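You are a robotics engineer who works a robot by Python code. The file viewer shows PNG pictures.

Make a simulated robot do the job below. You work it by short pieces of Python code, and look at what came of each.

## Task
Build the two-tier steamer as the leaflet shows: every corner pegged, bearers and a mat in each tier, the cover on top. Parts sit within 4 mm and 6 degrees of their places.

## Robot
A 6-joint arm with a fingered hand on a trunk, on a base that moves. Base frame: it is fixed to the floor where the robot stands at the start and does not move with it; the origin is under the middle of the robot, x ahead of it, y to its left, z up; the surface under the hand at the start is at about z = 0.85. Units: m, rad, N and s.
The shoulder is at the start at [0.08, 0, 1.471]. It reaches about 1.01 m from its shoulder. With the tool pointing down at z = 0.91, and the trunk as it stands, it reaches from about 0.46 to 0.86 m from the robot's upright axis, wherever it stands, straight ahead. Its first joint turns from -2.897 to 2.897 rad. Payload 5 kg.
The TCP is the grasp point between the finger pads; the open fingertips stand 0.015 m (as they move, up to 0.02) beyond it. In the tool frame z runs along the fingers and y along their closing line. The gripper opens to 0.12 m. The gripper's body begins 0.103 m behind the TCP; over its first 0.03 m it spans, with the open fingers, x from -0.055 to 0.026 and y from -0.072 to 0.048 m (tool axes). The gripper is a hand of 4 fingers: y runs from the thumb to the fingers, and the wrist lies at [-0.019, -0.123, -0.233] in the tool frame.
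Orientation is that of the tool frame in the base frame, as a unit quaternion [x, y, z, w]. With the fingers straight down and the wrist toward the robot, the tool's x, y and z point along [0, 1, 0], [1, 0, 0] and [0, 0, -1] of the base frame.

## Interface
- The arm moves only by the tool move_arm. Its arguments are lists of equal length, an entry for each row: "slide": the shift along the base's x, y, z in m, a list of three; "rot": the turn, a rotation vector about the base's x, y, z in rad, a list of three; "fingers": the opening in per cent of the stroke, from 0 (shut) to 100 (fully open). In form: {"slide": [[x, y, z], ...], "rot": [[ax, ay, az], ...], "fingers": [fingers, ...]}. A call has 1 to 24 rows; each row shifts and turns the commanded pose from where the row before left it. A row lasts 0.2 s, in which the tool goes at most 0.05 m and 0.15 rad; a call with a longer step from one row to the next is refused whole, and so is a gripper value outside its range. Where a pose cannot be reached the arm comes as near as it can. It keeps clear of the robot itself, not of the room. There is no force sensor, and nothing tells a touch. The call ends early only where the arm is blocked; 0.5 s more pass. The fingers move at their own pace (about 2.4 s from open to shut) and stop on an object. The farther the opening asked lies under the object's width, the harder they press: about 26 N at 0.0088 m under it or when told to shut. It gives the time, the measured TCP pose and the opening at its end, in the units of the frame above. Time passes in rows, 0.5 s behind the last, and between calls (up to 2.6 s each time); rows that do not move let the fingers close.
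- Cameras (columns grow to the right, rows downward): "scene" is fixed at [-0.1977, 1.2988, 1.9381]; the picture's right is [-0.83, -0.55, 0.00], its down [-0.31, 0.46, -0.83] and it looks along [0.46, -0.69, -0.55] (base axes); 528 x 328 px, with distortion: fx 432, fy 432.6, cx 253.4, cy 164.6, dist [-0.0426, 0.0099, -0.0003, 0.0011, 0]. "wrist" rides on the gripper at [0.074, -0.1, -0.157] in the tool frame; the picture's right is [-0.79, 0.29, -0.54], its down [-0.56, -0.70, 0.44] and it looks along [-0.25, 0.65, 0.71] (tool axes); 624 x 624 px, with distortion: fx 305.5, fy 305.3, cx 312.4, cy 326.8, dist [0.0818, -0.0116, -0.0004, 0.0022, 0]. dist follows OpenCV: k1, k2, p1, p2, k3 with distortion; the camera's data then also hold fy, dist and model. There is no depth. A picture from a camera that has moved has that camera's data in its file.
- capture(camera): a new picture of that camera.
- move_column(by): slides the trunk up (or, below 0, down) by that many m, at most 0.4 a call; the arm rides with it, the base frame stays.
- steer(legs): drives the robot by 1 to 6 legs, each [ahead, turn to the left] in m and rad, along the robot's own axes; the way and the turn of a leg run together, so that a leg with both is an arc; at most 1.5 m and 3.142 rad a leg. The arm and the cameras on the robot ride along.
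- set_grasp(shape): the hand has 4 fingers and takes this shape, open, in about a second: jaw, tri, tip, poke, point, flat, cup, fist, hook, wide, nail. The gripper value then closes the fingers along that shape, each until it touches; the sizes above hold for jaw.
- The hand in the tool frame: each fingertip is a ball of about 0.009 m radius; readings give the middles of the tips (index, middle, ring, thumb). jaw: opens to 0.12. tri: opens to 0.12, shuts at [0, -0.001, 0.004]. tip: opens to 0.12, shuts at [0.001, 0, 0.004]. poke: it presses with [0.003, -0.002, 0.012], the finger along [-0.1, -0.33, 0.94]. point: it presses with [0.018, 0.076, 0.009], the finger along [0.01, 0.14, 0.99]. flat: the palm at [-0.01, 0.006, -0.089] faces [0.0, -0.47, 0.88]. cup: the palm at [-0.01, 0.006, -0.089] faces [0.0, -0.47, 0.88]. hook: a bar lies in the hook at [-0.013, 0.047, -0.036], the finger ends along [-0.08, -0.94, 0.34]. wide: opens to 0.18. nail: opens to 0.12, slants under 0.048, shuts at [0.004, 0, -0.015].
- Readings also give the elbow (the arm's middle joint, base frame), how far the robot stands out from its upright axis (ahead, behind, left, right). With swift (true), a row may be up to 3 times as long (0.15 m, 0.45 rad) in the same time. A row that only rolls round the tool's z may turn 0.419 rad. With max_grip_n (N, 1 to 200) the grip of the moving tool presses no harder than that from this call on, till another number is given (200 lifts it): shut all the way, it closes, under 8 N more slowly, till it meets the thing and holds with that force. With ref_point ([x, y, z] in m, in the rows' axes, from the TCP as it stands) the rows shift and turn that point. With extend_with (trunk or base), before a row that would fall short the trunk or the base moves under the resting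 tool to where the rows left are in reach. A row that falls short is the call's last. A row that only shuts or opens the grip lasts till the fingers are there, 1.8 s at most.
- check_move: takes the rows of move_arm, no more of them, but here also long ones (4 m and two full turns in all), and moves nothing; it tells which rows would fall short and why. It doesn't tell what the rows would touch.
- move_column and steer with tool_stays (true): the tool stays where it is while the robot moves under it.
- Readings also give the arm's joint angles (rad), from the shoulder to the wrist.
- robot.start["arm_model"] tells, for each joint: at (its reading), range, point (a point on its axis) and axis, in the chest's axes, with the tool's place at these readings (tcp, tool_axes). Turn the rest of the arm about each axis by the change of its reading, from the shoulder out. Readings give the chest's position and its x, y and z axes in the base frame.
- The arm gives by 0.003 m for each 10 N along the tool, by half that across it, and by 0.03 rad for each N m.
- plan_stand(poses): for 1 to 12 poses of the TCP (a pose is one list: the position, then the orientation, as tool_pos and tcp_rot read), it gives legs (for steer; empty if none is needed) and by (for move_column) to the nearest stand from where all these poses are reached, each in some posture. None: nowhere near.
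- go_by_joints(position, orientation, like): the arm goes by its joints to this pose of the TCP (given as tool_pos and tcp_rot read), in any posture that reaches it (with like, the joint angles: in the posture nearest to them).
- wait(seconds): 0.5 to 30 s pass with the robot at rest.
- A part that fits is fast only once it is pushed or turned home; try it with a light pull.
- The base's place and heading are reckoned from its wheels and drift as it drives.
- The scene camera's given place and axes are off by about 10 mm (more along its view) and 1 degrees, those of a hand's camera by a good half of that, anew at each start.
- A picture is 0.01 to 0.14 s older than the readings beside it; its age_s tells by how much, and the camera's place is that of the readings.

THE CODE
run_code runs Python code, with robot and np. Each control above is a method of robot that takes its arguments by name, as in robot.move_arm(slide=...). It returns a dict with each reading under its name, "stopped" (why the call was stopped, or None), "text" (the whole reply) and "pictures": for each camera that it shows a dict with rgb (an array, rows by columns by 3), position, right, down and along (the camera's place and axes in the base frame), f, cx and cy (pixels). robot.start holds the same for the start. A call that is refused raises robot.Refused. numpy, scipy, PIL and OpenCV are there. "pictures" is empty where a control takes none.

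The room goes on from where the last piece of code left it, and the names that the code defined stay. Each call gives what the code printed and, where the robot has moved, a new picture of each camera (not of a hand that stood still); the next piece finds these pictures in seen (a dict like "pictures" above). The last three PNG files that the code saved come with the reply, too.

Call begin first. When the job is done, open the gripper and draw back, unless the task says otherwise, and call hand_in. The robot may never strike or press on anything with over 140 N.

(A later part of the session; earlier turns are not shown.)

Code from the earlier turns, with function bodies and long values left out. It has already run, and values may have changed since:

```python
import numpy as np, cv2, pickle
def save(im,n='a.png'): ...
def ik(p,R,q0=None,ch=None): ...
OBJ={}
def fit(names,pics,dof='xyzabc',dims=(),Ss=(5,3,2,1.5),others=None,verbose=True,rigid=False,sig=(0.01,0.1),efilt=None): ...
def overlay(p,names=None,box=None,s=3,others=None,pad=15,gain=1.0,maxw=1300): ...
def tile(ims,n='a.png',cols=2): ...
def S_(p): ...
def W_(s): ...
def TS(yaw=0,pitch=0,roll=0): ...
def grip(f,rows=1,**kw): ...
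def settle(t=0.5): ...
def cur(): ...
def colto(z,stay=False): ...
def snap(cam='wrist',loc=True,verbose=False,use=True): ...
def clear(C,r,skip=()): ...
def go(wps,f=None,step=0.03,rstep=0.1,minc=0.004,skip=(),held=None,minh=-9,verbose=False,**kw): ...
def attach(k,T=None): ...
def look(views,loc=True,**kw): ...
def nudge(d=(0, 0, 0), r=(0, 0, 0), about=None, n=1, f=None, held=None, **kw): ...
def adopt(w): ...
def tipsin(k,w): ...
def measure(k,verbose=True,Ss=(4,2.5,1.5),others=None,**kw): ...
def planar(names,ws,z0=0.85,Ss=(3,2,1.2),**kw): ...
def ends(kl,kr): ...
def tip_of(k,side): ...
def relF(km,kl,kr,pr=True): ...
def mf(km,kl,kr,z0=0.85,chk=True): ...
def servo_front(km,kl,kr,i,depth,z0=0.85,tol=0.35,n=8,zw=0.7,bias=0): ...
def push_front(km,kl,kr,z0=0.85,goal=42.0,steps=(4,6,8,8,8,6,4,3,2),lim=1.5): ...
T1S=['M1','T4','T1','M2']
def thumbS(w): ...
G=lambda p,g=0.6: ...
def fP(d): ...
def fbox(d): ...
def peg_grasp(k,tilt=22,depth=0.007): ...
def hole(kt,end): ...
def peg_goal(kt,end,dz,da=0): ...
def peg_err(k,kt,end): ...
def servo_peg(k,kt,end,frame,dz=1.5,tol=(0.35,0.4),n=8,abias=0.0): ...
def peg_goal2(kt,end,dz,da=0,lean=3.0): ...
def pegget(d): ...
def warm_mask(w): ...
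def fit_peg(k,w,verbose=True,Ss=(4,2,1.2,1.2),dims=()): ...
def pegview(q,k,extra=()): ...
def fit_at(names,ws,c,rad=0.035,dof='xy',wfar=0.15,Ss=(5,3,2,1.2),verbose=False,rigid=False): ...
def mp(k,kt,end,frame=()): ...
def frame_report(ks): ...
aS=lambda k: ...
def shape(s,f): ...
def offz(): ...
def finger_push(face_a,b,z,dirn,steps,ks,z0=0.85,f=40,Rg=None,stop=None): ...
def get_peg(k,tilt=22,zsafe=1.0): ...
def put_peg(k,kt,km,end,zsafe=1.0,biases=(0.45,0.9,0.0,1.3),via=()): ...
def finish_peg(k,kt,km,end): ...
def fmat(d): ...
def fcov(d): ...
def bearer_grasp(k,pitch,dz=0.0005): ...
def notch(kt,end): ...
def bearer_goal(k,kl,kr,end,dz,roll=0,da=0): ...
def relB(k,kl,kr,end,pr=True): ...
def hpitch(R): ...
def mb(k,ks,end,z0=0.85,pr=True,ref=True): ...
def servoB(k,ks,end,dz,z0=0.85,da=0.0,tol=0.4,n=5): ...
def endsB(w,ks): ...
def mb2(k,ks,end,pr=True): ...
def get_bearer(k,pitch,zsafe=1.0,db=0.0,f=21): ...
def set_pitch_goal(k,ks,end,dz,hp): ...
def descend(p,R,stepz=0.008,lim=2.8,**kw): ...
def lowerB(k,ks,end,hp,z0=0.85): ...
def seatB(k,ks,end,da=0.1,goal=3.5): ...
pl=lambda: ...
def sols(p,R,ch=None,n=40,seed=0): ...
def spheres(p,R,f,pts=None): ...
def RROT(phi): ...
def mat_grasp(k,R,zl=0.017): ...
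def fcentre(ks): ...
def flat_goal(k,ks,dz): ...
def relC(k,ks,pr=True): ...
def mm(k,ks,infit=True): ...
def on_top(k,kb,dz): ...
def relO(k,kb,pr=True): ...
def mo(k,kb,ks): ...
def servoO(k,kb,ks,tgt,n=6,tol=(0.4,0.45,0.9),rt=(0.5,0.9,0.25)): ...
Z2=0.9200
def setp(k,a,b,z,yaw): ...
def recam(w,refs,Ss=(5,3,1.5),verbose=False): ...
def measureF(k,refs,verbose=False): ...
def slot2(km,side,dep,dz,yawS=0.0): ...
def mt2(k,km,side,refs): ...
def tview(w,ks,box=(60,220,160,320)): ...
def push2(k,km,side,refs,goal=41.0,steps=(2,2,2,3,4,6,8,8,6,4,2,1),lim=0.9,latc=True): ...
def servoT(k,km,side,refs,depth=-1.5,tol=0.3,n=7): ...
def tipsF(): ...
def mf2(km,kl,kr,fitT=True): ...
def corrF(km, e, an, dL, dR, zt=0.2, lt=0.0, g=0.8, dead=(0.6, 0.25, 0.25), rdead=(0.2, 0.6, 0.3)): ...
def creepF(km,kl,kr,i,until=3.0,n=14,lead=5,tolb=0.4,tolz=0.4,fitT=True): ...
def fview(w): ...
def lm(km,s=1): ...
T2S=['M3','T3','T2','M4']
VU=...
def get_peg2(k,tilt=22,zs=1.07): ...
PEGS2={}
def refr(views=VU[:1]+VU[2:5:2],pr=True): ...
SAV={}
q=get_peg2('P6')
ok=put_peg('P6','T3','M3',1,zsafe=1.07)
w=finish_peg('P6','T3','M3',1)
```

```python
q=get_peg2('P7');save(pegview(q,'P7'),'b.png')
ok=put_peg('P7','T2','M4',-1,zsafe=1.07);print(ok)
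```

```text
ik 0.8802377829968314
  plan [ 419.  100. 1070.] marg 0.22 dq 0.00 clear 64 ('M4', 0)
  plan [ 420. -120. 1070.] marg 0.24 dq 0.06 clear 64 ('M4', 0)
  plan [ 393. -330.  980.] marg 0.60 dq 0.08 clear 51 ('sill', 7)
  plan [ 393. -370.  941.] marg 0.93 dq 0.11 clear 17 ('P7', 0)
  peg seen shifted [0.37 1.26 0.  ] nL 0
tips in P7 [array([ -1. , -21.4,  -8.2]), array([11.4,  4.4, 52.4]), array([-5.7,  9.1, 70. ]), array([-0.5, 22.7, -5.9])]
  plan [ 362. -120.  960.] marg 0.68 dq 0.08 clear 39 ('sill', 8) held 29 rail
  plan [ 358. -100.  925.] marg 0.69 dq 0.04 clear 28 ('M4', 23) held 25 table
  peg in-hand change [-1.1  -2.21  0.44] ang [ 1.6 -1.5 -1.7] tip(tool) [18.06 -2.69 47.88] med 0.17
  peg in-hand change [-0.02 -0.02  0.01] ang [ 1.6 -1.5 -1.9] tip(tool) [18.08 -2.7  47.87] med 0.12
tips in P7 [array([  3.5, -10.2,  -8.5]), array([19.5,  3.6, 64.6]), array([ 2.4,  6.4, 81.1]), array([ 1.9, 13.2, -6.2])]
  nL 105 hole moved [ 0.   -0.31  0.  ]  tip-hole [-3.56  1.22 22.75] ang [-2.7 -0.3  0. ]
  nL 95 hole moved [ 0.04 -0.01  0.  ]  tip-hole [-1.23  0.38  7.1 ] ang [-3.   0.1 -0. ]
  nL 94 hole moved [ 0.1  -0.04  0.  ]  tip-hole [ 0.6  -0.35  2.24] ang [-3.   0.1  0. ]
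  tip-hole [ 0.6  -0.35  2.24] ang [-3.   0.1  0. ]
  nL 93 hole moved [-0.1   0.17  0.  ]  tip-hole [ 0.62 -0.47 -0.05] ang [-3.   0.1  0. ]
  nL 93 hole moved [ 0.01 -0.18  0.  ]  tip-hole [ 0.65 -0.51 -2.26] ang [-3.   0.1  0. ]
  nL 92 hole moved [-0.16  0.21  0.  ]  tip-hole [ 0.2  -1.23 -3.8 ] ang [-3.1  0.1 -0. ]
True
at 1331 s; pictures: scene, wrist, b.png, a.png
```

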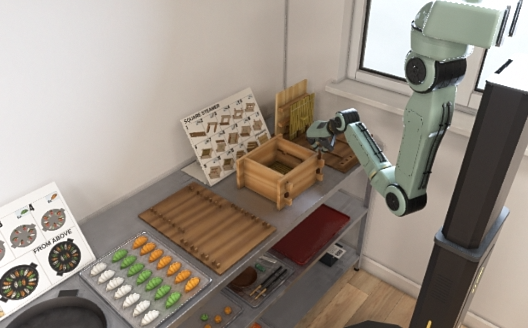

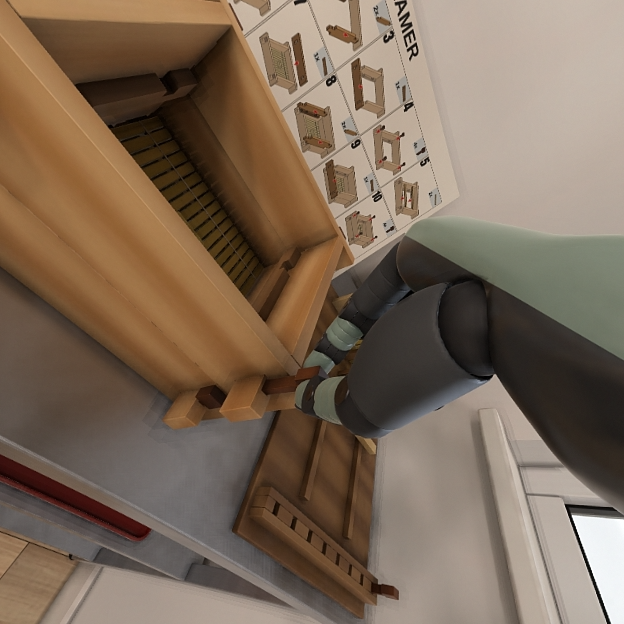

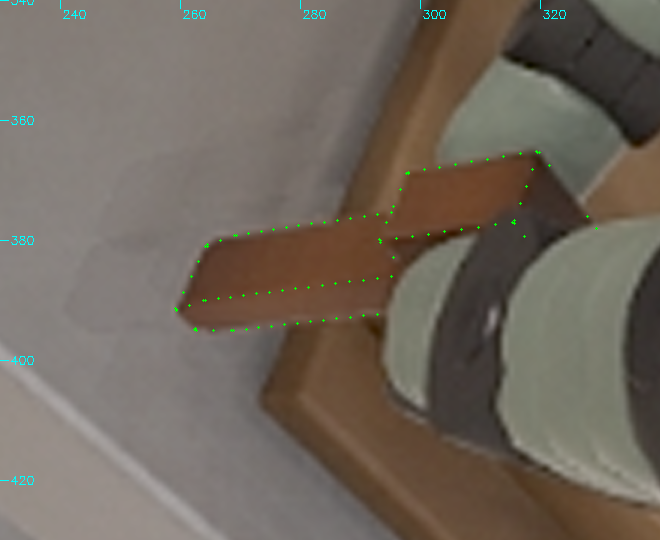

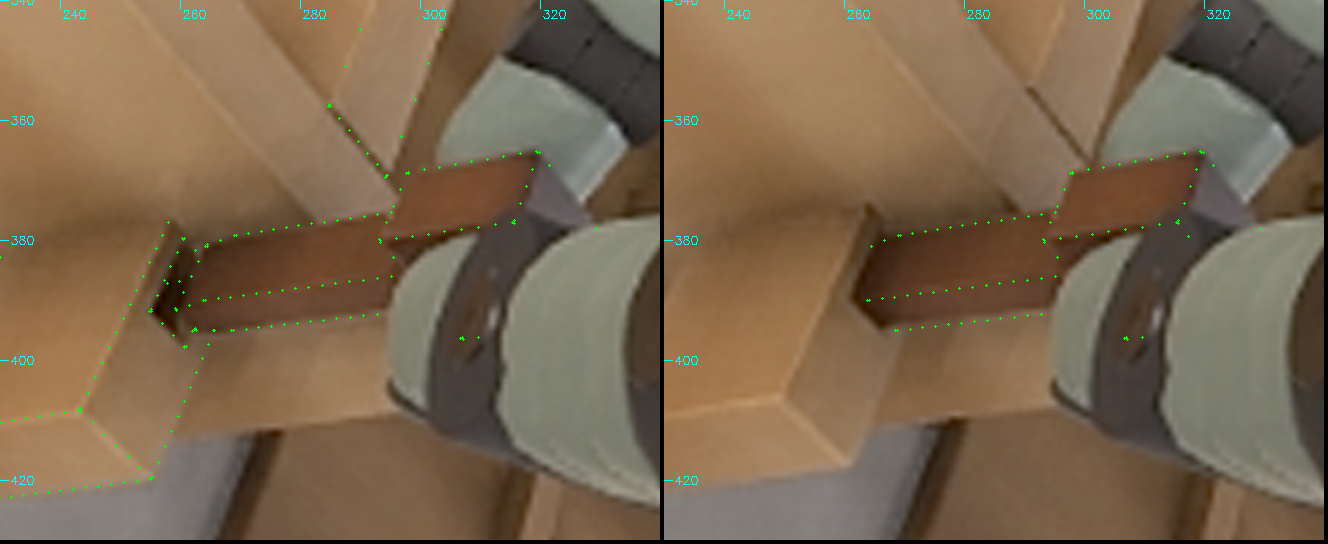

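```python
w=finish_peg('P7','T2','M4',-1)
if w is not None:
    PEGS2['P7']=('T2','M4',-1);ws=refr([VU[1],VU[0]])
    for t in (22,28,35):
        gp,Rg=peg_grasp('P8',t);print(t,ik(gp,Rg)[1],clear(*spheres(gp,Rg,22),skip=['P8']),clear(*spheres(gp+[0,0,0.05],Rg,22),skip=['P8']))
```

```text
nL 90 hole moved [-0.1   0.03  0.  ]  tip-hole [ 0.54  0.13 -8.59] ang [-1.3  0.3  0. ]
  tip-hole [  0.87  -0.31 -11.83] ang [ 0.1 -0.1 -0.5]
fit n 1338 med 0.127 inl 0.94 sd [0.18 0.12 0.12]
  M3 S [640.1 101.3 920. ] zyx [89.9  0.   0. ]
  T3 S [534.4 206.  920. ] zyx [-179.77    0.      0.  ]
  T2 S [533.7  -4.4 920. ] zyx [-0.1  0.   0. ]
  M4 S [429.  100.5 920. ] zyx [89.84  0.    0.  ]
  tip depth 40.88 lat 0.35 z 0.00 | yaw 0.33 pitch 0.00 roll 0.00
  tip depth 40.55 lat -0.84 z 0.00 | yaw 0.00 pitch 0.00 roll 0.00
  L depth 41.56 lat 0.16 z 0.20 | R depth 41.68 lat -0.25 z 0.20 | yaw -0.16 pitch 0.00 roll 0.00
22 0.6530147828844622 (np.float64(-0.0022480442337704104), 'sill', 13) (np.float64(-0.004509775514338165), 'sill', 8)
28 0.7752117130497823 (np.float64(0.009792681522737462), 'sill', 13) (np.float64(-0.004222558074838531), 'sill', 8)
35 0.8651097257846352 (np.float64(0.014210618009123736), 'rail', 0) (np.float64(0.0011488858456736445), 'sill', 8)
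at 1343 s; pictures: scene, wrist, b.png
```

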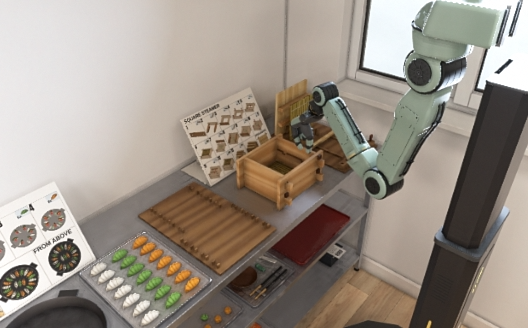

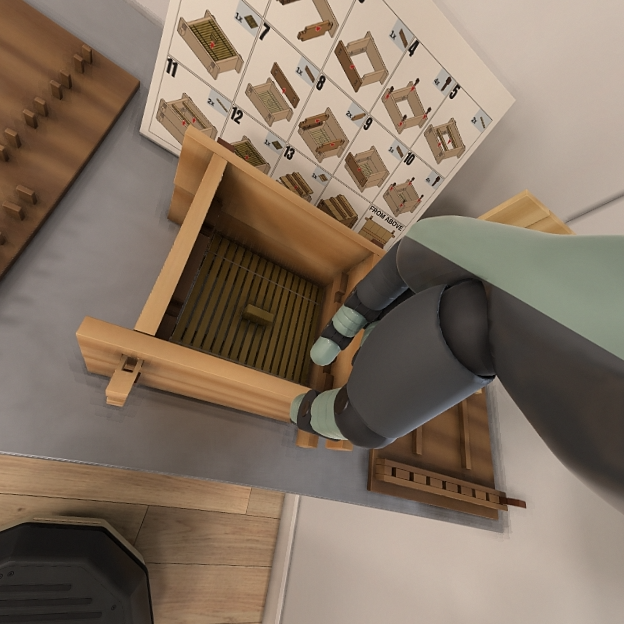

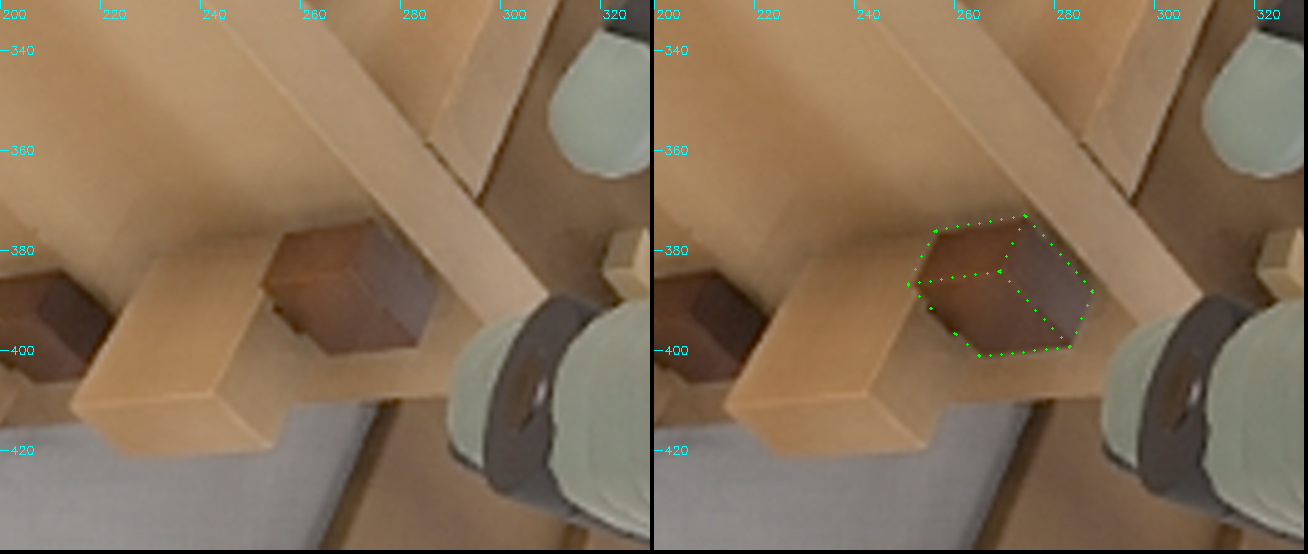

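```python
k='P8';tilt=38
gp,Rg=peg_grasp(k,tilt);p,R=cur()
go([(W_([0.40,-0.12,1.07]),TS(0,0,-25)),(W_([0.393,-0.30,0.98]),Rg),(gp+W_([0,0.03,0.03]),Rg),(gp+W_([0,0.012,0.022]),Rg)],verbose=True,minc=0.008);settle();w=snap();adopt(w)
b=OBJ[k]['p'].copy();fit([k],[w],dof='xy',rigid=True,Ss=(3,2,1.2),others=['rail']);print('  peg seen shifted',(S_(OBJ[k]['p']-b)*1e3).round(2),'nL',w['nL'])
save(overlay(w,[k,'rail'],box=(200,330,380,500),s=5,gain=1.5))
```

```text
plan [ 400. -120. 1070.] marg 0.24 dq 0.07 clear 64 ('M4', 0)
  plan [ 393. -300.  980.] marg 0.55 dq 0.06 clear 82 ('sill', 6)
  plan [ 392. -372.  941.] marg 1.10 dq 0.08 clear 26 ('P8', 9)
  plan [ 392. -390.  933.] marg 1.04 dq 0.10 clear 13 ('P8', 0)
fit n 43 med 0.11 inl 1.0 sd [0.46 0.84]
  P8 S [ 391.7 -403.   914.1] zyx [90.  0.  0.]
  peg seen shifted [-0.84  1.15  0.  ] nL 0
at 1347 s; pictures: scene, wrist, a.png
```

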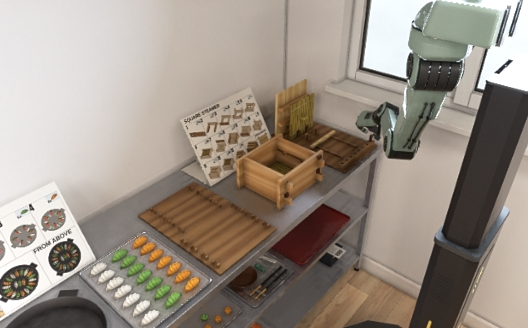

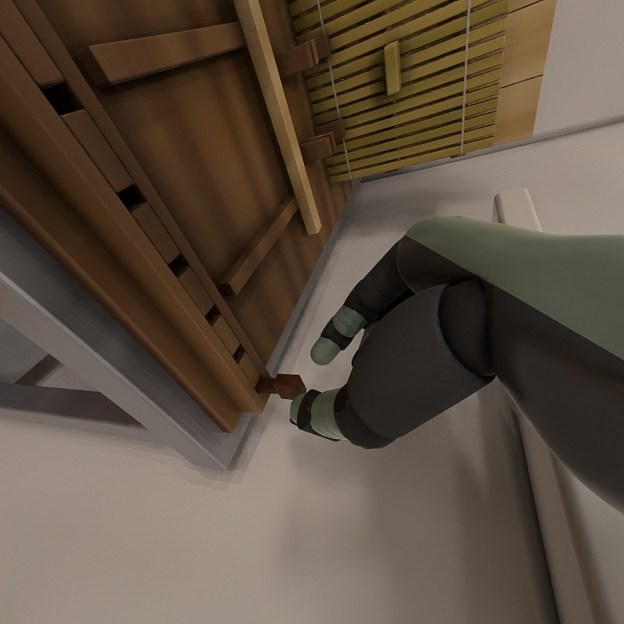

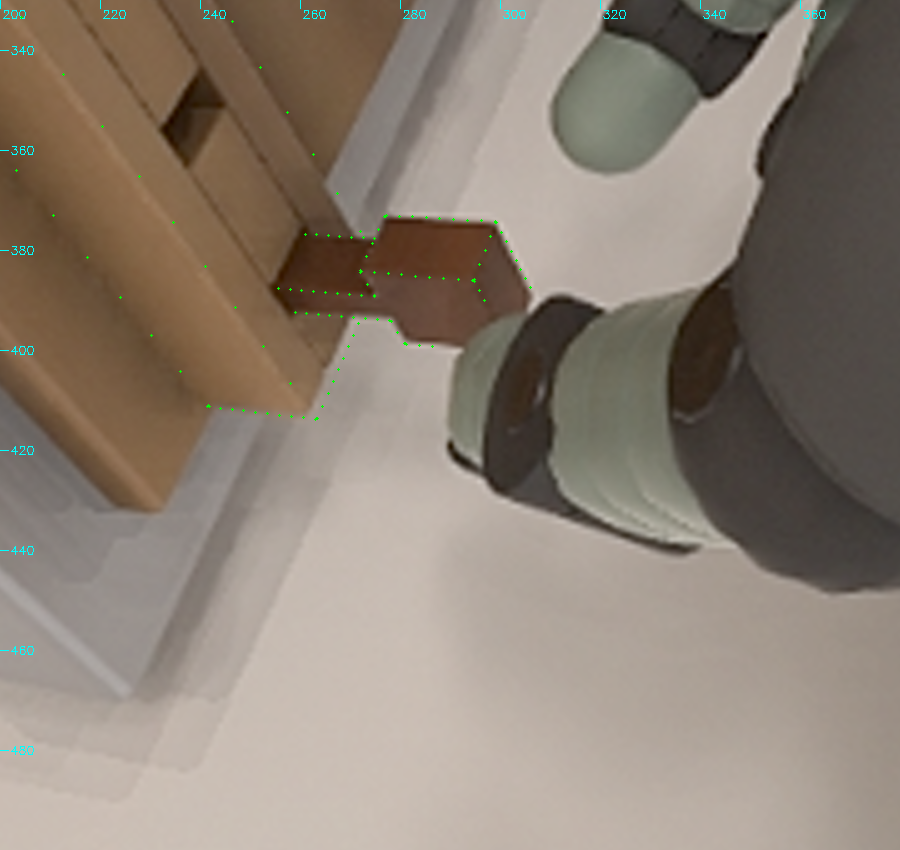

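```python
gp,Rg=peg_grasp(k,tilt);descend(gp,Rg,stepz=0.012);settle();w=snap();tipsin(k,w)
grip(2,max_grip_n=200);grip(2,3);settle();w=snap();attach(k,(w['T'],w['TR']));adopt(w);OBJ[k]['hp'][1]=0.001
nudge((0,0,26),n=7,held=k);nudge((0,10,6),n=2,held=k)
go([(W_([0.385,-0.365,0.965]),None)],held=k,minh=0.002,minc=0.006,verbose=True);settle();w=snap();adopt(w);q=fit_peg(k,w);q=fit_peg(k,w,Ss=(1.5,1.2));tipsin(k,w)
save(pegview(q,k))
```

```text
tips in P8 [array([ -1. , -21.4,  -8.3]), array([26.9,  4.3, 47.3]), array([15.7,  8.1, 67.8]), array([-1.1, 23.2, -6.2])]
  plan [ 385. -365.  965.] marg 1.18 dq 0.09 clear 29 ('sill', 8) held 23 rail
  peg in-hand change [-0.74  1.83  0.57] ang [ 4.4 -0.4 -0.4] tip(tool) [29.68 -1.   40.72] med 0.16
  peg in-hand change [-0.07  0.08  0.06] ang [ 4.5 -0.6 -0.4] tip(tool) [29.7  -1.03 40.69] med 0.13
tips in P8 [array([ 2.4, -6.8, -7.5]), array([36.9,  9.8, 57.4]), array([25.3, 14.2, 77.2]), array([ 1.9, 13.7, -6.4])]
at 1356 s; pictures: scene, wrist, a.png
```

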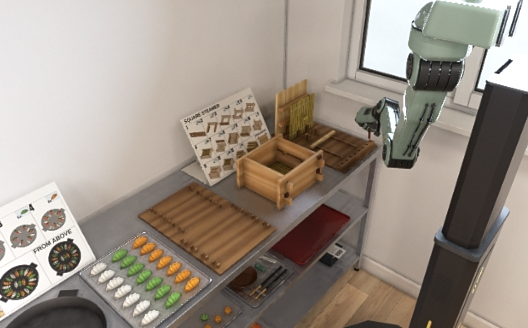

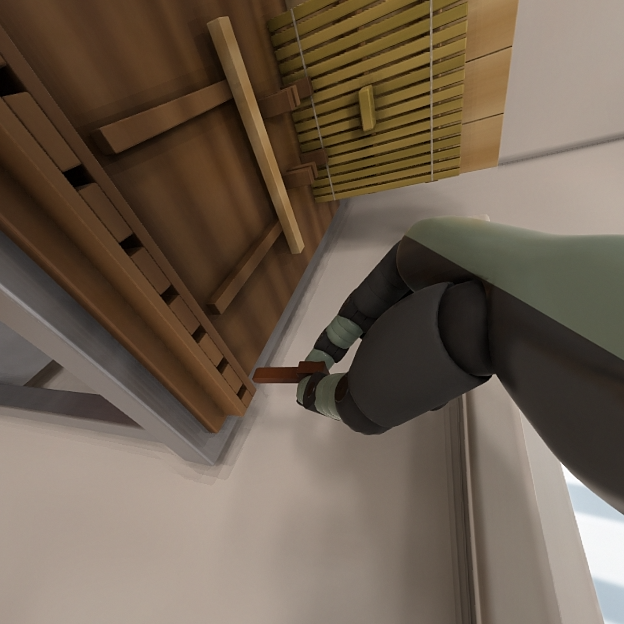

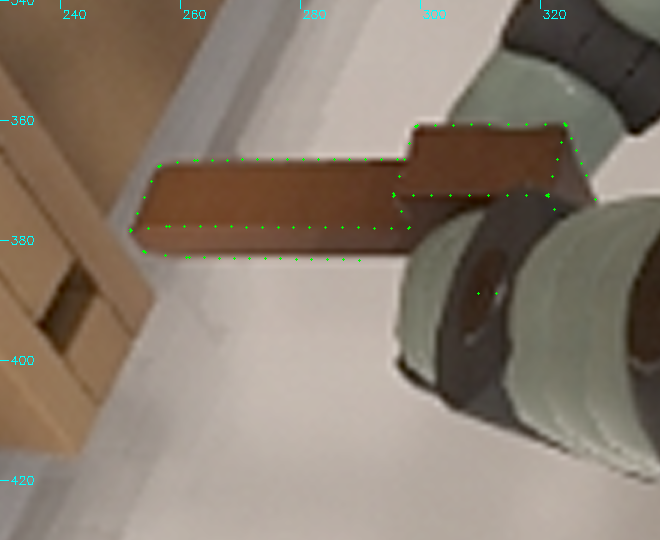

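```python
go([(W_([0.385,-0.28,0.99]),None),(W_([0.36,-0.20,1.04]),None)],held='P8',minh=0.003,minc=0.01,verbose=True);colto(1.555,stay=True)
ok=put_peg('P8','T3','M4',-1,zsafe=1.07);print(ok)
```

```text
plan [ 385. -280.  990.] marg 0.94 dq 0.07 clear 46 ('sill', 7) held 39 rail
  plan [ 360. -200. 1040.] marg 0.59 dq 0.07 clear 102 ('rail', 0) held 69 rail
  nL 96 hole moved [ 0.18 -0.25  0.  ]  tip-hole [-3.81  0.69 24.38] ang [-3.2 -0.  -0.2]
  nL 88 hole moved [0.01 0.19 0.  ]  tip-hole [-1.24  0.77  6.2 ] ang [-3.2 -0.   0.2]
  nL 90 hole moved [0.07 0.11 0.  ]  tip-hole [0.43 0.26 2.24] ang [-3.2 -0.   0.2]
  tip-hole [0.43 0.26 2.24] ang [-3.2 -0.   0.2]
  nL 88 hole moved [-0.28 -0.14  0.  ]  tip-hole [0.39 0.25 0.33] ang [-3.2 -0.   0.3]
  nL 86 hole moved [-0.42  0.68  0.  ]  tip-hole [ 1.05  0.19 -0.31] ang [-3.3 -0.   0.2]
  nL 88 hole moved [0.28 0.27 0.  ]  tip-hole [ 0.53  0.06 -0.58] ang [-3.4  0.   0.2]
blocked
  off by [-0.1  0.2 -3.6] [0.07 0.2  0.19]
  nL 88 hole moved [ 0.18 -0.85  0.  ]  tip-hole [-0.26  0.01  0.3 ] ang [-3.2 -0.   0.2]
  nL 88 hole moved [-0.05 -0.36  0.  ]  tip-hole [1.26 0.11 1.33] ang [-3.2 -0.   0.2]
  nL 89 hole moved [ 0.1  -0.15  0.  ]  tip-hole [1.2  0.26 1.39] ang [-3.1 -0.   0.3]
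  tip-hole [1.2  0.26 1.39] ang [-3.1 -0.   0.3]
  nL 88 hole moved [-0.21  0.42  0.  ]  tip-hole [0.99 0.62 0.15] ang [-3.2 -0.   0.3]
  nL 86 hole moved [-0.11  0.22  0.  ]  tip-hole [ 1.18  0.44 -0.16] ang [-3.3 -0.   0.3]
blocked
  nL 90 hole moved [ 0.21 -0.04  0.  ]  tip-hole [ 0.63 -0.22  1.07] ang [-3.2 -0.   0.2]
  nL 90 hole moved [ 0.19 -0.29  0.  ]  tip-hole [ 0.53 -0.1   2.05] ang [-3.2 -0.   0.3]
  nL 90 hole moved [0.22 0.03 0.  ]  tip-hole [-0.36 -0.72  1.92] ang [-3.2 -0.   0.3]
  nL 88 hole moved [-0.39 -0.07  0.  ]  tip-hole [-0.05  0.84  1.86] ang [-3.2 -0.   0.3]
  nL 90 hole moved [0.23 0.27 0.  ]  tip-hole [-0.14 -0.86  1.64] ang [-3.2 -0.   0.3]
  nL 88 hole moved [-0.22 -0.2   0.  ]  tip-hole [0.02 0.69 1.58] ang [-3.2 -0.   0.3]
  tip-hole [0.02 0.07 1.58] ang [-3.2 -0.   0.3]
  nL 88 hole moved [0.23 0.03 0.  ]  tip-hole [-0.14  0.14  0.4 ] ang [-3.2 -0.   0.3]
  nL 88 hole moved [ 0.09 -0.29  0.  ]  tip-hole [-0.24  0.44 -1.61] ang [-3.2 -0.   0.3]
  nL 88 hole moved [-0.09  0.4   0.  ]  tip-hole [ 0.08  0.2  -3.31] ang [-3.2 -0.   0.2]
True
at 1388 s; pictures: scene, wrist, a.png
```

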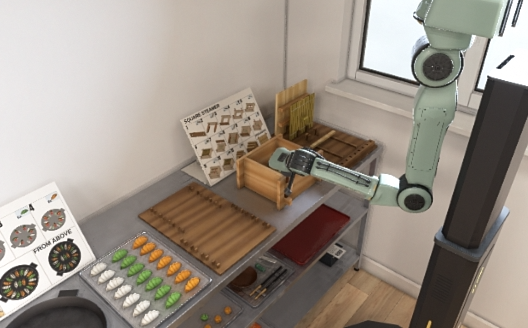

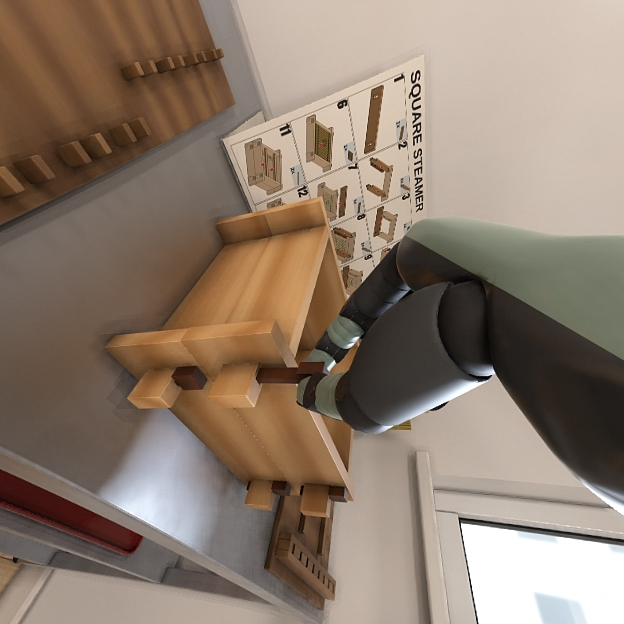

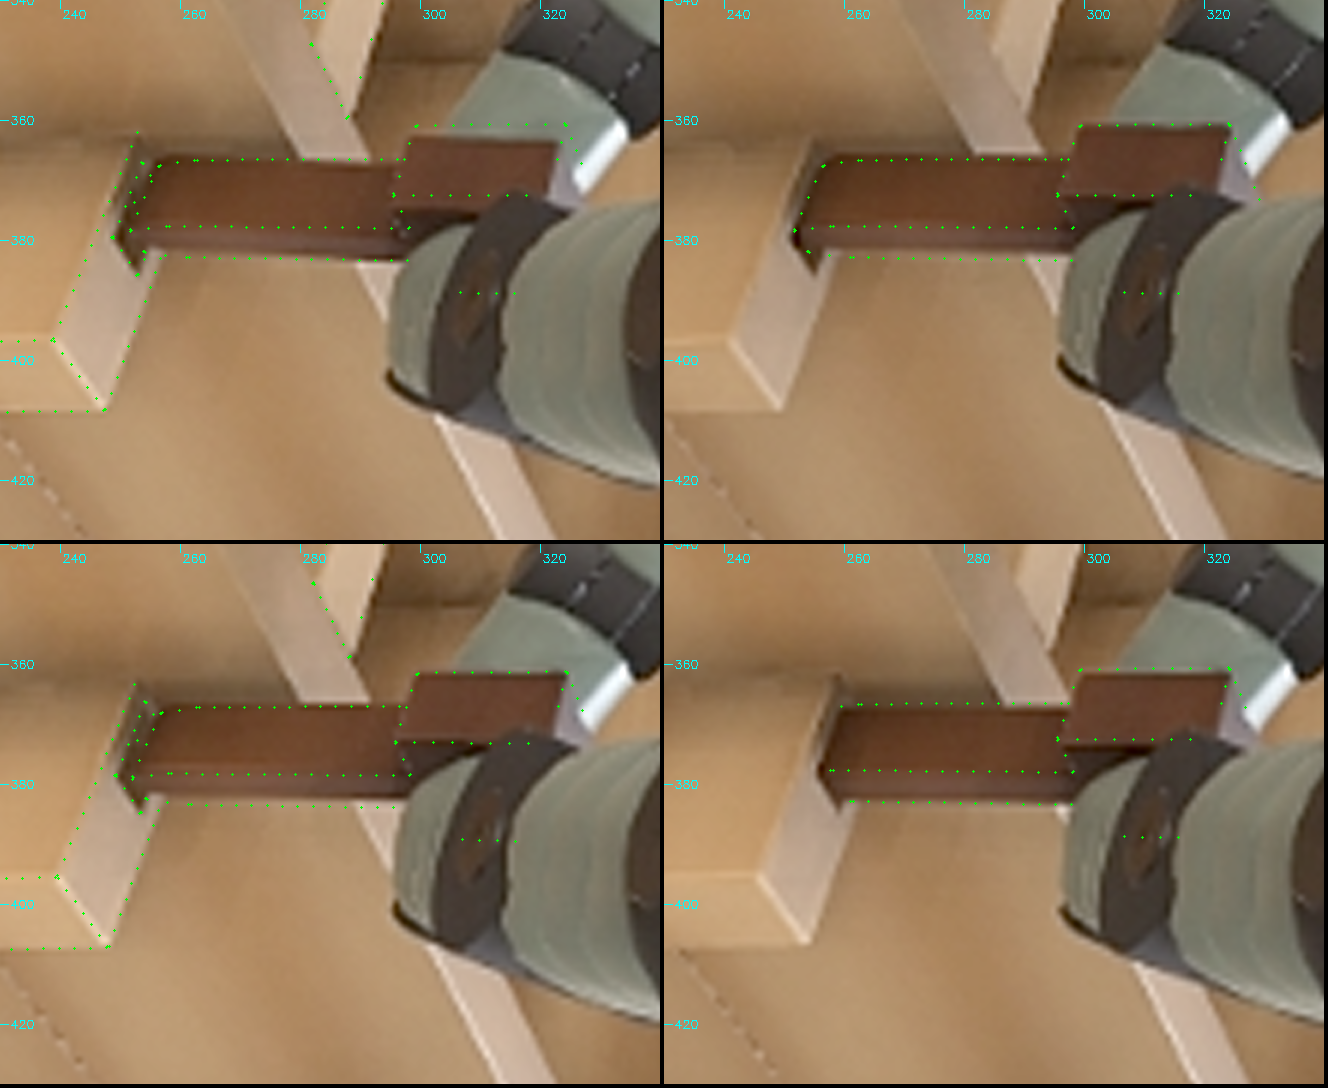

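```python
w=finish_peg('P8','T3','M4',-1)
if w is not None:
    PEGS2['P8']=('T3','M4',-1);p,R=cur();go([(p+[0,0,0.04],None),(W_([0.42,0.10,1.07]),TS(-15,10))]);ws=refr(VU)
    for k in PEGS2:
        g=OBJ[k]['p'].copy();fit(k,ws,dof='xyz',Ss=(2.5,1.5),verbose=False,sig=(0.002,0.02));print(k,(S_(OBJ[k]['p']-g)*1e3).round(2))
    fit(T1S,ws,dof='xyc',Ss=(2,1.2),rigid=True)
    tile([overlay(q,T2S+list(PEGS2),s=1.3,gain=1.3) for q in ws[:2]+ws[3:]],'a.png')
```

```text
nL 83 hole moved [ 0.04 -0.34  0.  ]  tip-hole [-0.26  0.01 -8.95] ang [-0.8 -0.1 -0.1]
  tip-hole [ -0.24   0.1  -11.81] ang [ 0.1  0.1 -0.1]
fit n 2207 med 0.16 inl 0.94 sd [0.07 0.1  0.04]
  M3 S [639.6 101.2 920. ] zyx [89.93  0.    0.  ]
  T3 S [534.7 205.7 920. ] zyx [-179.94    0.      0.  ]
  T2 S [534.1  -4.3 920. ] zyx [-0.04  0.    0.  ]
  M4 S [429.1 100.6 920. ] zyx [89.76  0.    0.  ]
  tip depth 41.62 lat -0.21 z 0.00 | yaw 0.14 pitch 0.00 roll 0.00
  tip depth 41.29 lat -0.47 z 0.00 | yaw 0.04 pitch 0.00 roll 0.00
  L depth 41.50 lat 0.12 z 0.20 | R depth 41.23 lat -0.10 z 0.20 | yaw -0.24 pitch 0.00 roll 0.00
P5 [ 0.18 -0.06  0.55]
P6 [-0.9  -0.24  0.64]
P7 [-0.02 -0.32  0.4 ]
P8 [0.6  0.38 1.16]
fit n 532 med 0.182 inl 0.85 sd [0.11 0.1  0.03]
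  M1 S [641.1  99.8 850. ] zyx [89.95  0.    0.  ]
  T4 S [536. 205. 850.] zyx [179.8   0.    0. ]
  T1 S [535.5  -5.2 850. ] zyx [-0.02  0.    0.  ]
  M2 S [430.4 100.  850. ] zyx [89.61  0.    0.  ]
at 1408 s; pictures: scene, wrist, b.png, a.png
```

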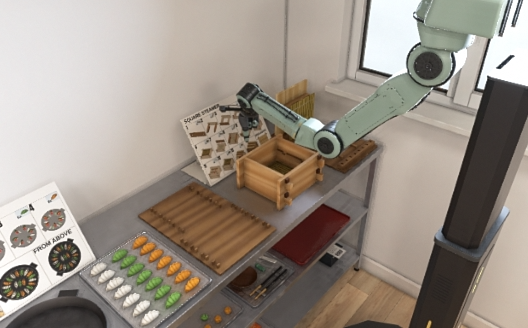

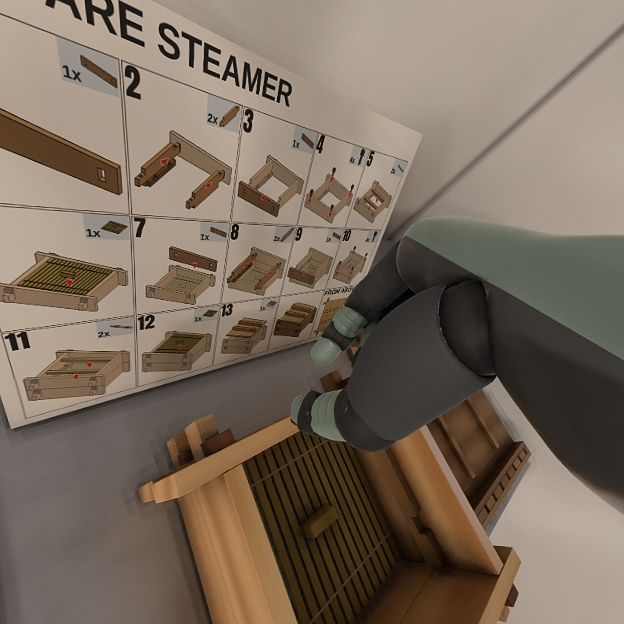

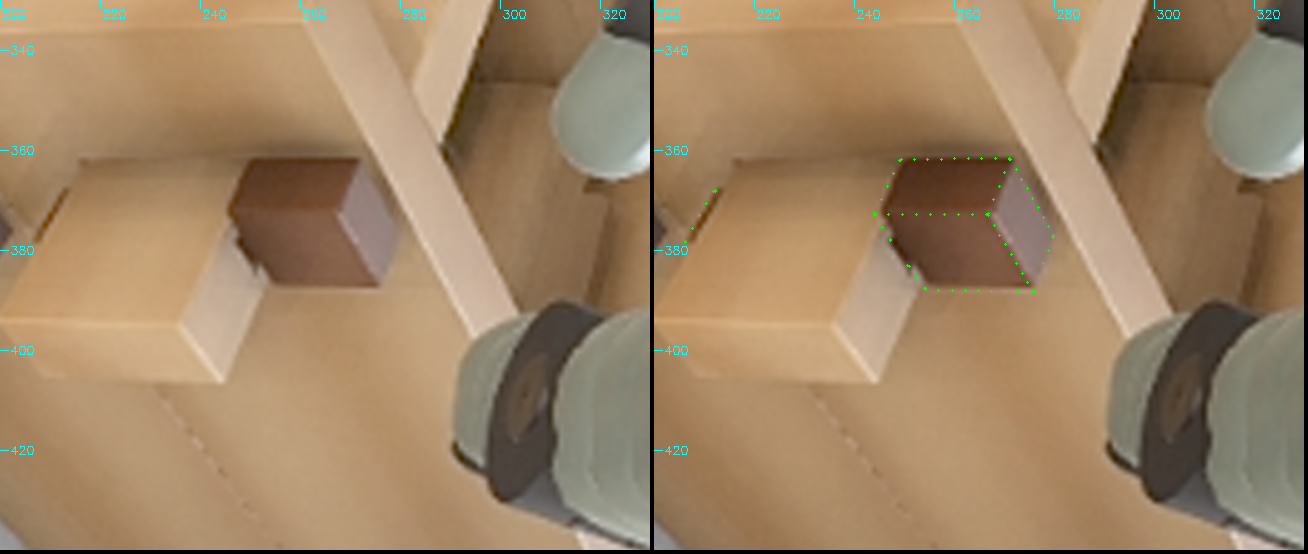

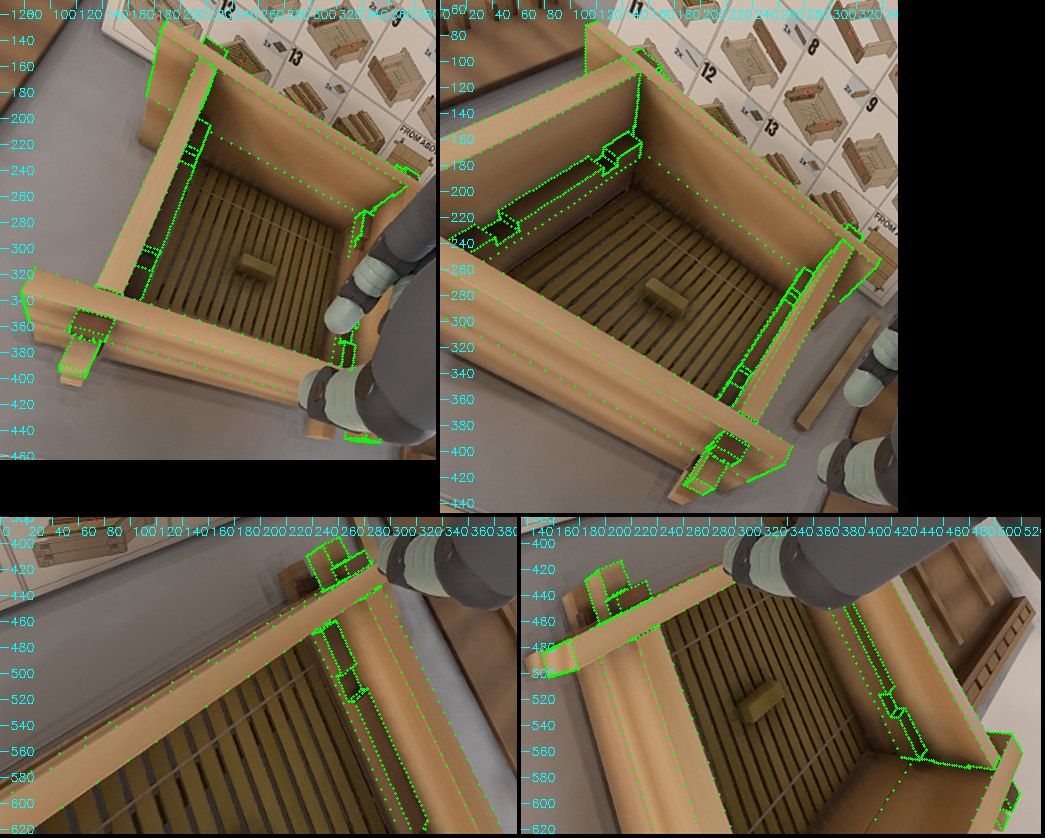

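```python
go([(W_([0.55,0.0,1.07]),TS(0)),(W_([0.54,-0.22,1.03]),TS(0,-10))]);shape('tri',21);colto(1.42,stay=True)
w=get_bearer('B3',-10,zsafe=0.96)
nudge((-15,0,90),n=4,held='B3')
for hp in (-12,-14,-16,-18,-20):
    (pg,Rg),roll=set_pitch_goal('B3',T2S,1,0.004,hp);print(hp,round(roll,1),clear(*spheres(pg,Rg,17),skip=['B3','table']))
go([(W_([0.55,-0.2,1.05]),None)],held='B3');colto(1.50,stay=True)
(pg,Rg),roll=set_pitch_goal('B3',T2S,1,0.11,-16);print(roll,hpitch(Rg))
go([(pg,Rg)],held='B3',verbose=True,minh=0.01)
w=measure('B3');fit(T2S,[w],dof='xyc',rigid=True,Ss=(3,2,1.2));relB('B3','T3','T2',1)
save(overlay(w,T2S+['B3'],s=2,gain=1.5))
```

```text
plan [ 539. -220. 1029.] marg 0.57 dq 0.01 clear 112 ('Mat2', 24)
  plan [ 576. -282.  960.] marg 0.62 dq 0.12 clear 62 ('B3', 9)
  plan [ 576. -282.  910.] marg 0.59 dq 0.08 clear 15 ('B3', 9)
fit n 80 med 0.063 inl 0.98 sd [0.11 0.17 0.1 ]
  B3 S [ 575.6 -280.2  870.4] zyx [89.68  0.    0.  ]
  plan [ 575. -280.  880.] marg 0.42 dq 0.09 clear 2 ('rrack', 9)
tips in B3 [array([ 10.3, -21.1,  10. ]), array([-10.5, -20.3,   9.2]), array([-32.8,  20.4,  72.3]), array([-0. , 22.3,  2.3])]
0.0112
fit n 75 med 0.07 inl 1.0 sd [0.77 0.21 0.7  0.69 1.4  0.56]
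  B3 S [ 574.5 -280.5  890.2] zyx [88.04  1.01 -3.97]
  nL 29 in-hand change [-0.3 -0.5 -0.3] [-3.95 -1.28  1.36]
tips in B3 [array([ 11.1, -14.9,   6.7]), array([-10.4, -14.6,   6.7]), array([-34.9,  12.3,  86. ]), array([-0.1, 14.8,  4.8])]
-12 -5.7 (np.float64(-0.0040795138583355015), 'M3', 19)
-14 -7.7 (np.float64(-0.0016297215367079565), 'M3', 19)
-16 -9.7 (np.float64(0.0008452194399882658), 'M3', 19)
-18 -11.7 (np.float64(0.003331553661851056), 'M3', 19)
-20 -13.7 (np.float64(0.005822339110922186), 'M3', 19)
-9.70247277391569 -15.99700953733243
  plan [ 583.  101. 1049.] marg 0.69 dq 0.05 clear 44 ('T2', 9) held 49 T3
fit n 74 med 0.073 inl 0.97 sd [0.95 0.23 0.72 0.64 1.59 0.68]
  B3 S [ 584.2  100.4 1038.9] zyx [ 90.88  -0.85 -10.35]
  nL 83 in-hand change [0.2 0.5 0.6] [-0.76  0.97 -0.73]
fit n 378 med 0.156 inl 0.98 sd [0.17 0.07 0.04]
  M3 S [639.6 100.8 920. ] zyx [89.97  0.    0.  ]
  T3 S [534.5 205.3 920. ] zyx [-179.89    0.      0.  ]
  T2 S [534.1  -4.7 920. ] zyx [0.01 0.   0.  ]
  M4 S [429.  100.1 920. ] zyx [89.8  0.   0. ]
  left [ -1.86  -1.36 111.29] right [  1.56   1.39 108.42] roll/tilt/yaw [-10.35  -0.85   1.01]
at 1435 s; pictures: scene, wrist, a.png
```

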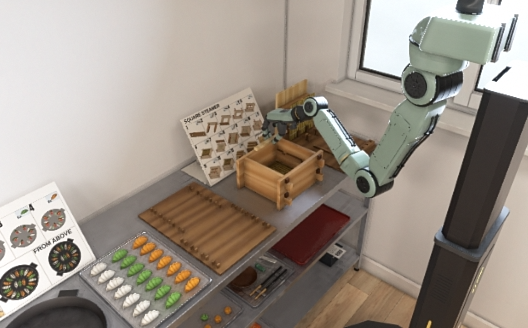

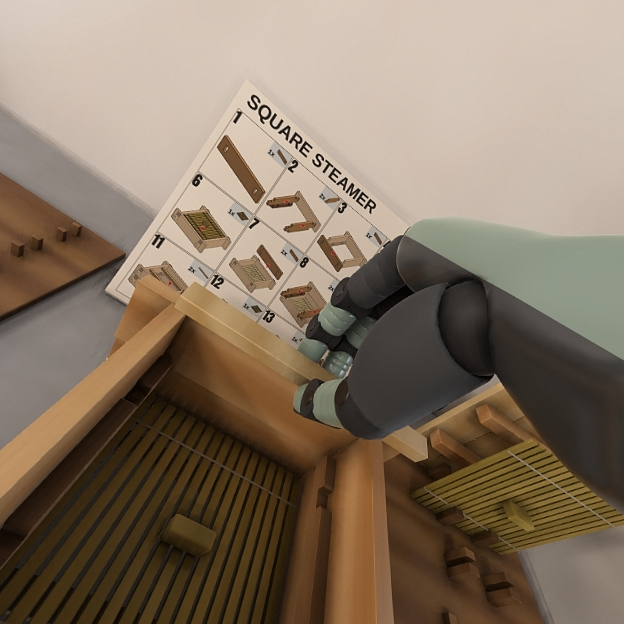

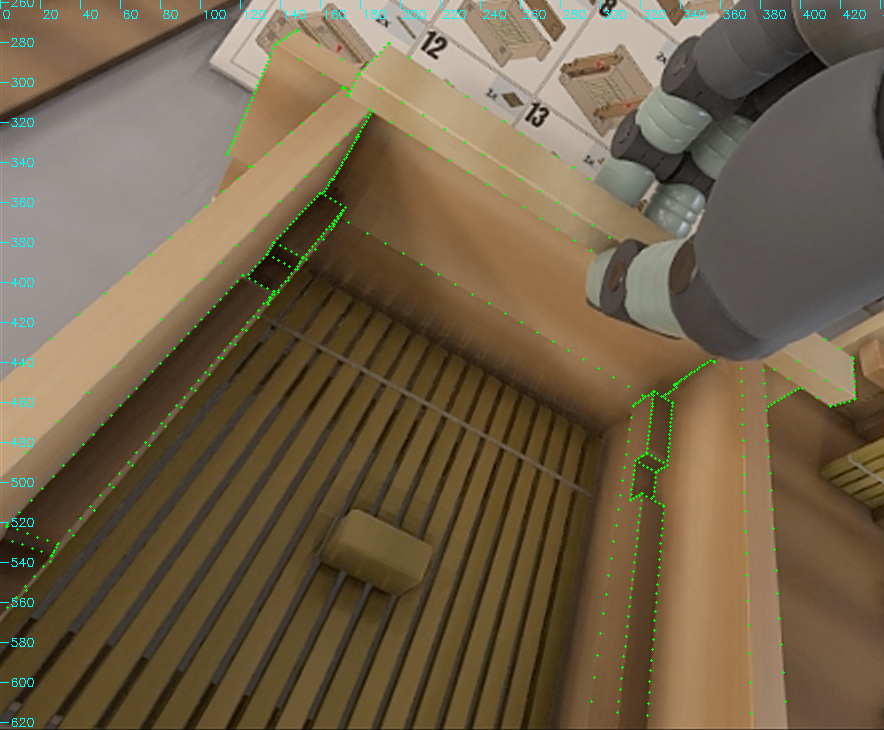

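```python
w=lowerB('B3',T2S,1,-18);endsB(w,T2S+['B3'])
```

```text
plan [ 582.  100. 1007.] marg 0.73 dq 0.06 clear 32 ('M3', 6) held 7 T3
nL 84 frame d [0.1  0.13 0.  ]  left [ 0.23 -1.54 68.2 ] right [ 0.88  1.16 67.72] roll/tilt/yaw [-12.37  -0.14   0.19]
nL 85 frame d [-0.04  0.08  0.  ]  left [ 1.45 -2.37 66.63] right [-1.87  0.37 66.17] roll/tilt/yaw [-12.44  -0.14  -0.98]
nL 81 frame d [0.05 0.08 0.  ]  left [ 0.73 -0.86 66.5 ] right [-1.1   1.86 66.12] roll/tilt/yaw [-12.46  -0.11  -0.54]
nL 83 frame d [ 0.05 -0.1   0.  ]  left [ 0.01 -0.87 66.33] right [-0.14  1.84 65.92] roll/tilt/yaw [-12.52  -0.12  -0.04]
True
nL 81 frame d [-0.03  0.05  0.  ]  left [ 0.19 -0.94 62.53] right [ 0.02  1.77 62.19] roll/tilt/yaw [-12.5   -0.1   -0.05]
nL 79 frame d [ 0.03 -0.13  0.  ]  left [-0.27 -1.76 58.68] right [ 0.48  0.97 56.16] roll/tilt/yaw [-12.26  -0.75   0.22]
nL 80 frame d [0.04 0.03 0.  ]  left [-0.69 -1.38 46.79] right [ 0.62  1.35 43.84] roll/tilt/yaw [-12.06  -0.87   0.38]
nL 74 frame d [0.01 0.02 0.  ]  left [-0.51 -1.49 32.32] right [ 0.98  1.24 29.1 ] roll/tilt/yaw [-11.88  -0.95   0.44]
nL 74 frame d [0.04 0.06 0.  ]  left [-2.56 -1.16 16.75] right [ 1.89  1.62 13.58] roll/tilt/yaw [-11.6   -0.94   1.31]
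at 1446 s; pictures: scene, wrist, a.png
```

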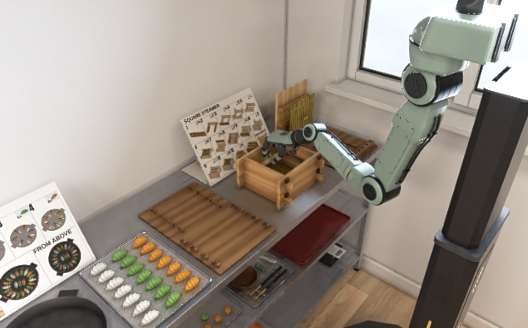

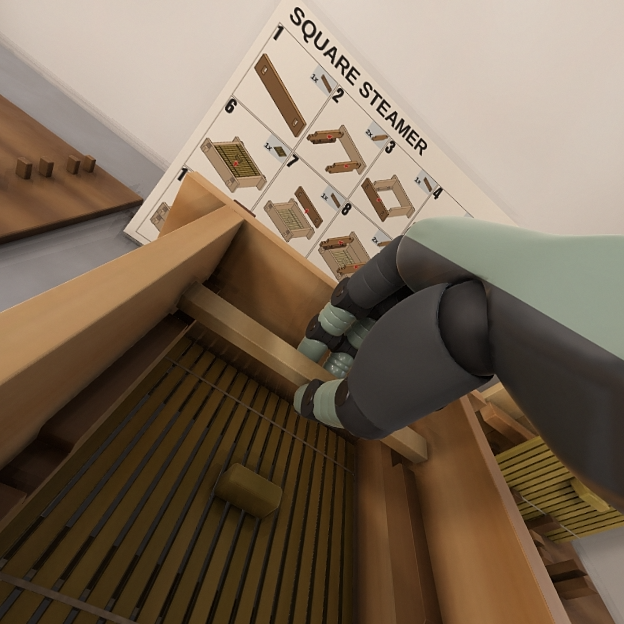

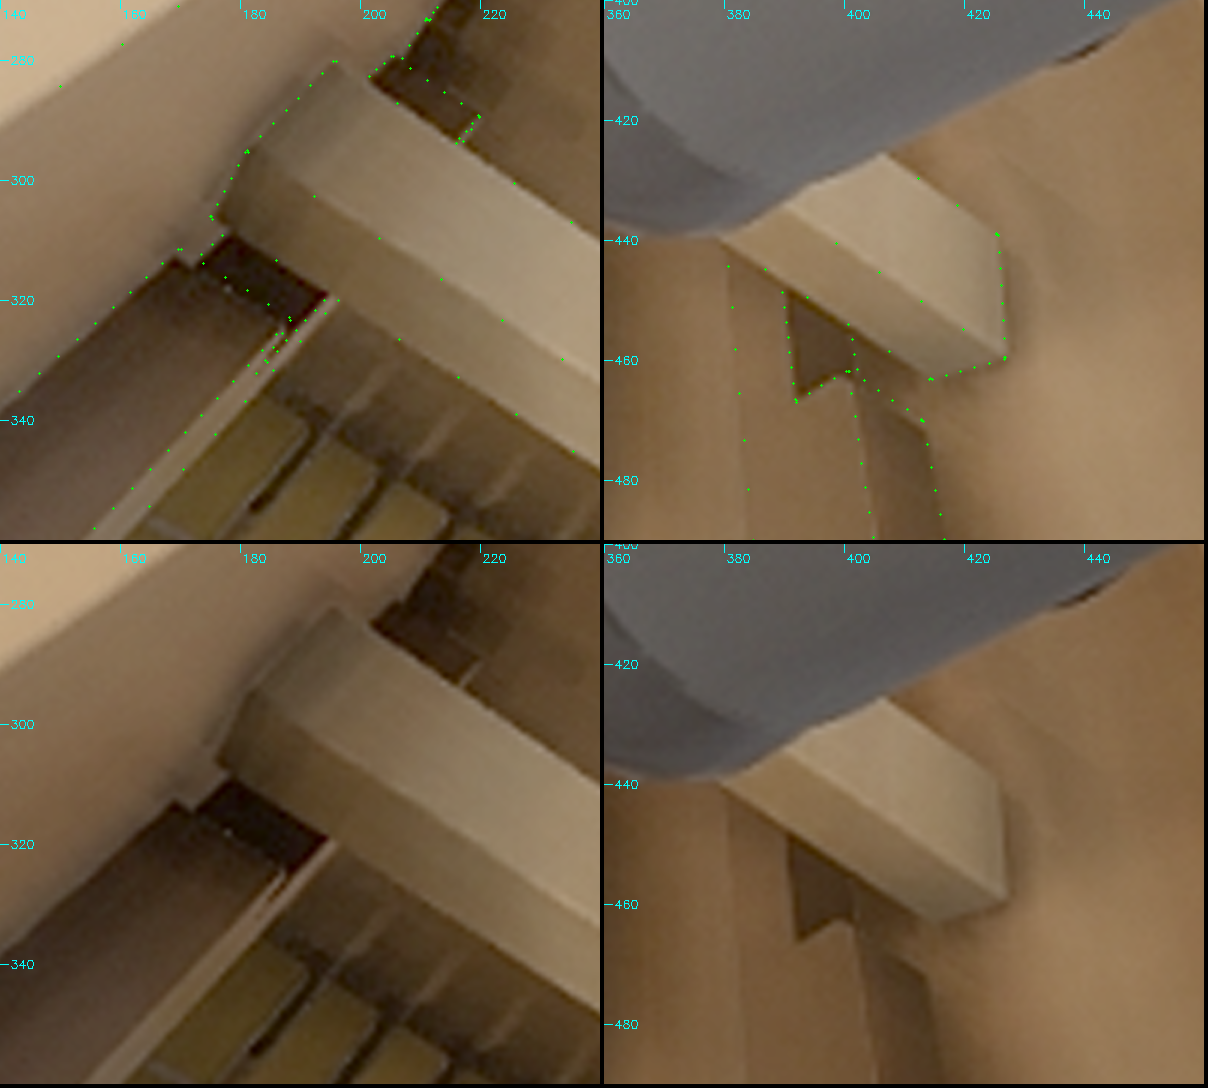

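```python
def servoB2(k,ks,end,dz,da,n=8):
    for i in range(n):
        w,eL,eR,an=mb(k,ks,end);e=(eL+eR)/2-[da,0,dz];yaw=np.degrees((eL[0]-eR[0])/194);tl=np.degrees((eL[2]-eR[2])/194)
        if abs(eL[0]-da)<0.75 and abs(eR[0]-da)<0.75 and abs(e[1])<0.8 and abs(e[2])<1.5 and abs(tl)<0.8:return True,w
        d=-0.8*e;d[np.abs(e)<[0.4,0.5,0.8]]=0
        nudge(d,(-tl*0.6 if abs(tl)>0.5 else 0,0,yaw*0.6 if abs(yaw)>0.15 else 0),about=OBJ[k]['p'],held=k,n=2)
    return False,w
ok,w=servoB2('B3',T2S,1,13.5,0.3);print(ok)
if ok:
    for dz in (3,3,2.5):
        nudge((0,0,-dz),held='B3',n=3);w,eL,eR,an=mb2('B3',T2S,1)
        if offz()[2]>1.8:break
endsB(w,T2S+['B3'])
```

```text
nL 74 frame d [ 0.08 -0.03  0.  ]  left [-2.79 -1.2  16.94] right [ 1.86  1.58 13.6 ] roll/tilt/yaw [-11.51  -0.99   1.38]
nL 74 frame d [ 0.07 -0.02  0.  ]  left [-2.14 -1.71 14.77] right [ 1.04  1.02 13.72] roll/tilt/yaw [-11.35  -0.31   0.94]
nL 74 frame d [0.19 0.04 0.  ]  left [-0.59 -1.06 14.68] right [ 0.68  1.65 13.67] roll/tilt/yaw [-11.35  -0.3    0.38]
nL 75 frame d [-0.17 -0.25  0.  ]  left [ 0.75 -1.65 14.24] right [ 0.59  1.07 13.07] roll/tilt/yaw [-11.3   -0.35  -0.05]
True
nL 76 frame d [0.03 0.23 0.  ] offz [-0.1  0.7  0.7]  left [ 0.74 -1.66 11.94] right [ 0.59  1.05 10.78] roll/tilt/yaw [-11.29  -0.34  -0.05]
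nL 75 frame d [ 0.3  -0.12  0.  ] offz [0.1 0.5 0. ]  left [ 0.56 -1.78  9.19] right [0.35 0.93 8.01] roll/tilt/yaw [-11.26  -0.35  -0.07]
nL 74 frame d [-0.45  0.16  0.  ] offz [0.2 0.7 0.2]  left [ 0.28 -2.22  6.49] right [0.17 0.49 5.26] roll/tilt/yaw [-11.27  -0.37  -0.04]
at 1454 s; pictures: scene, wrist, a.png
```

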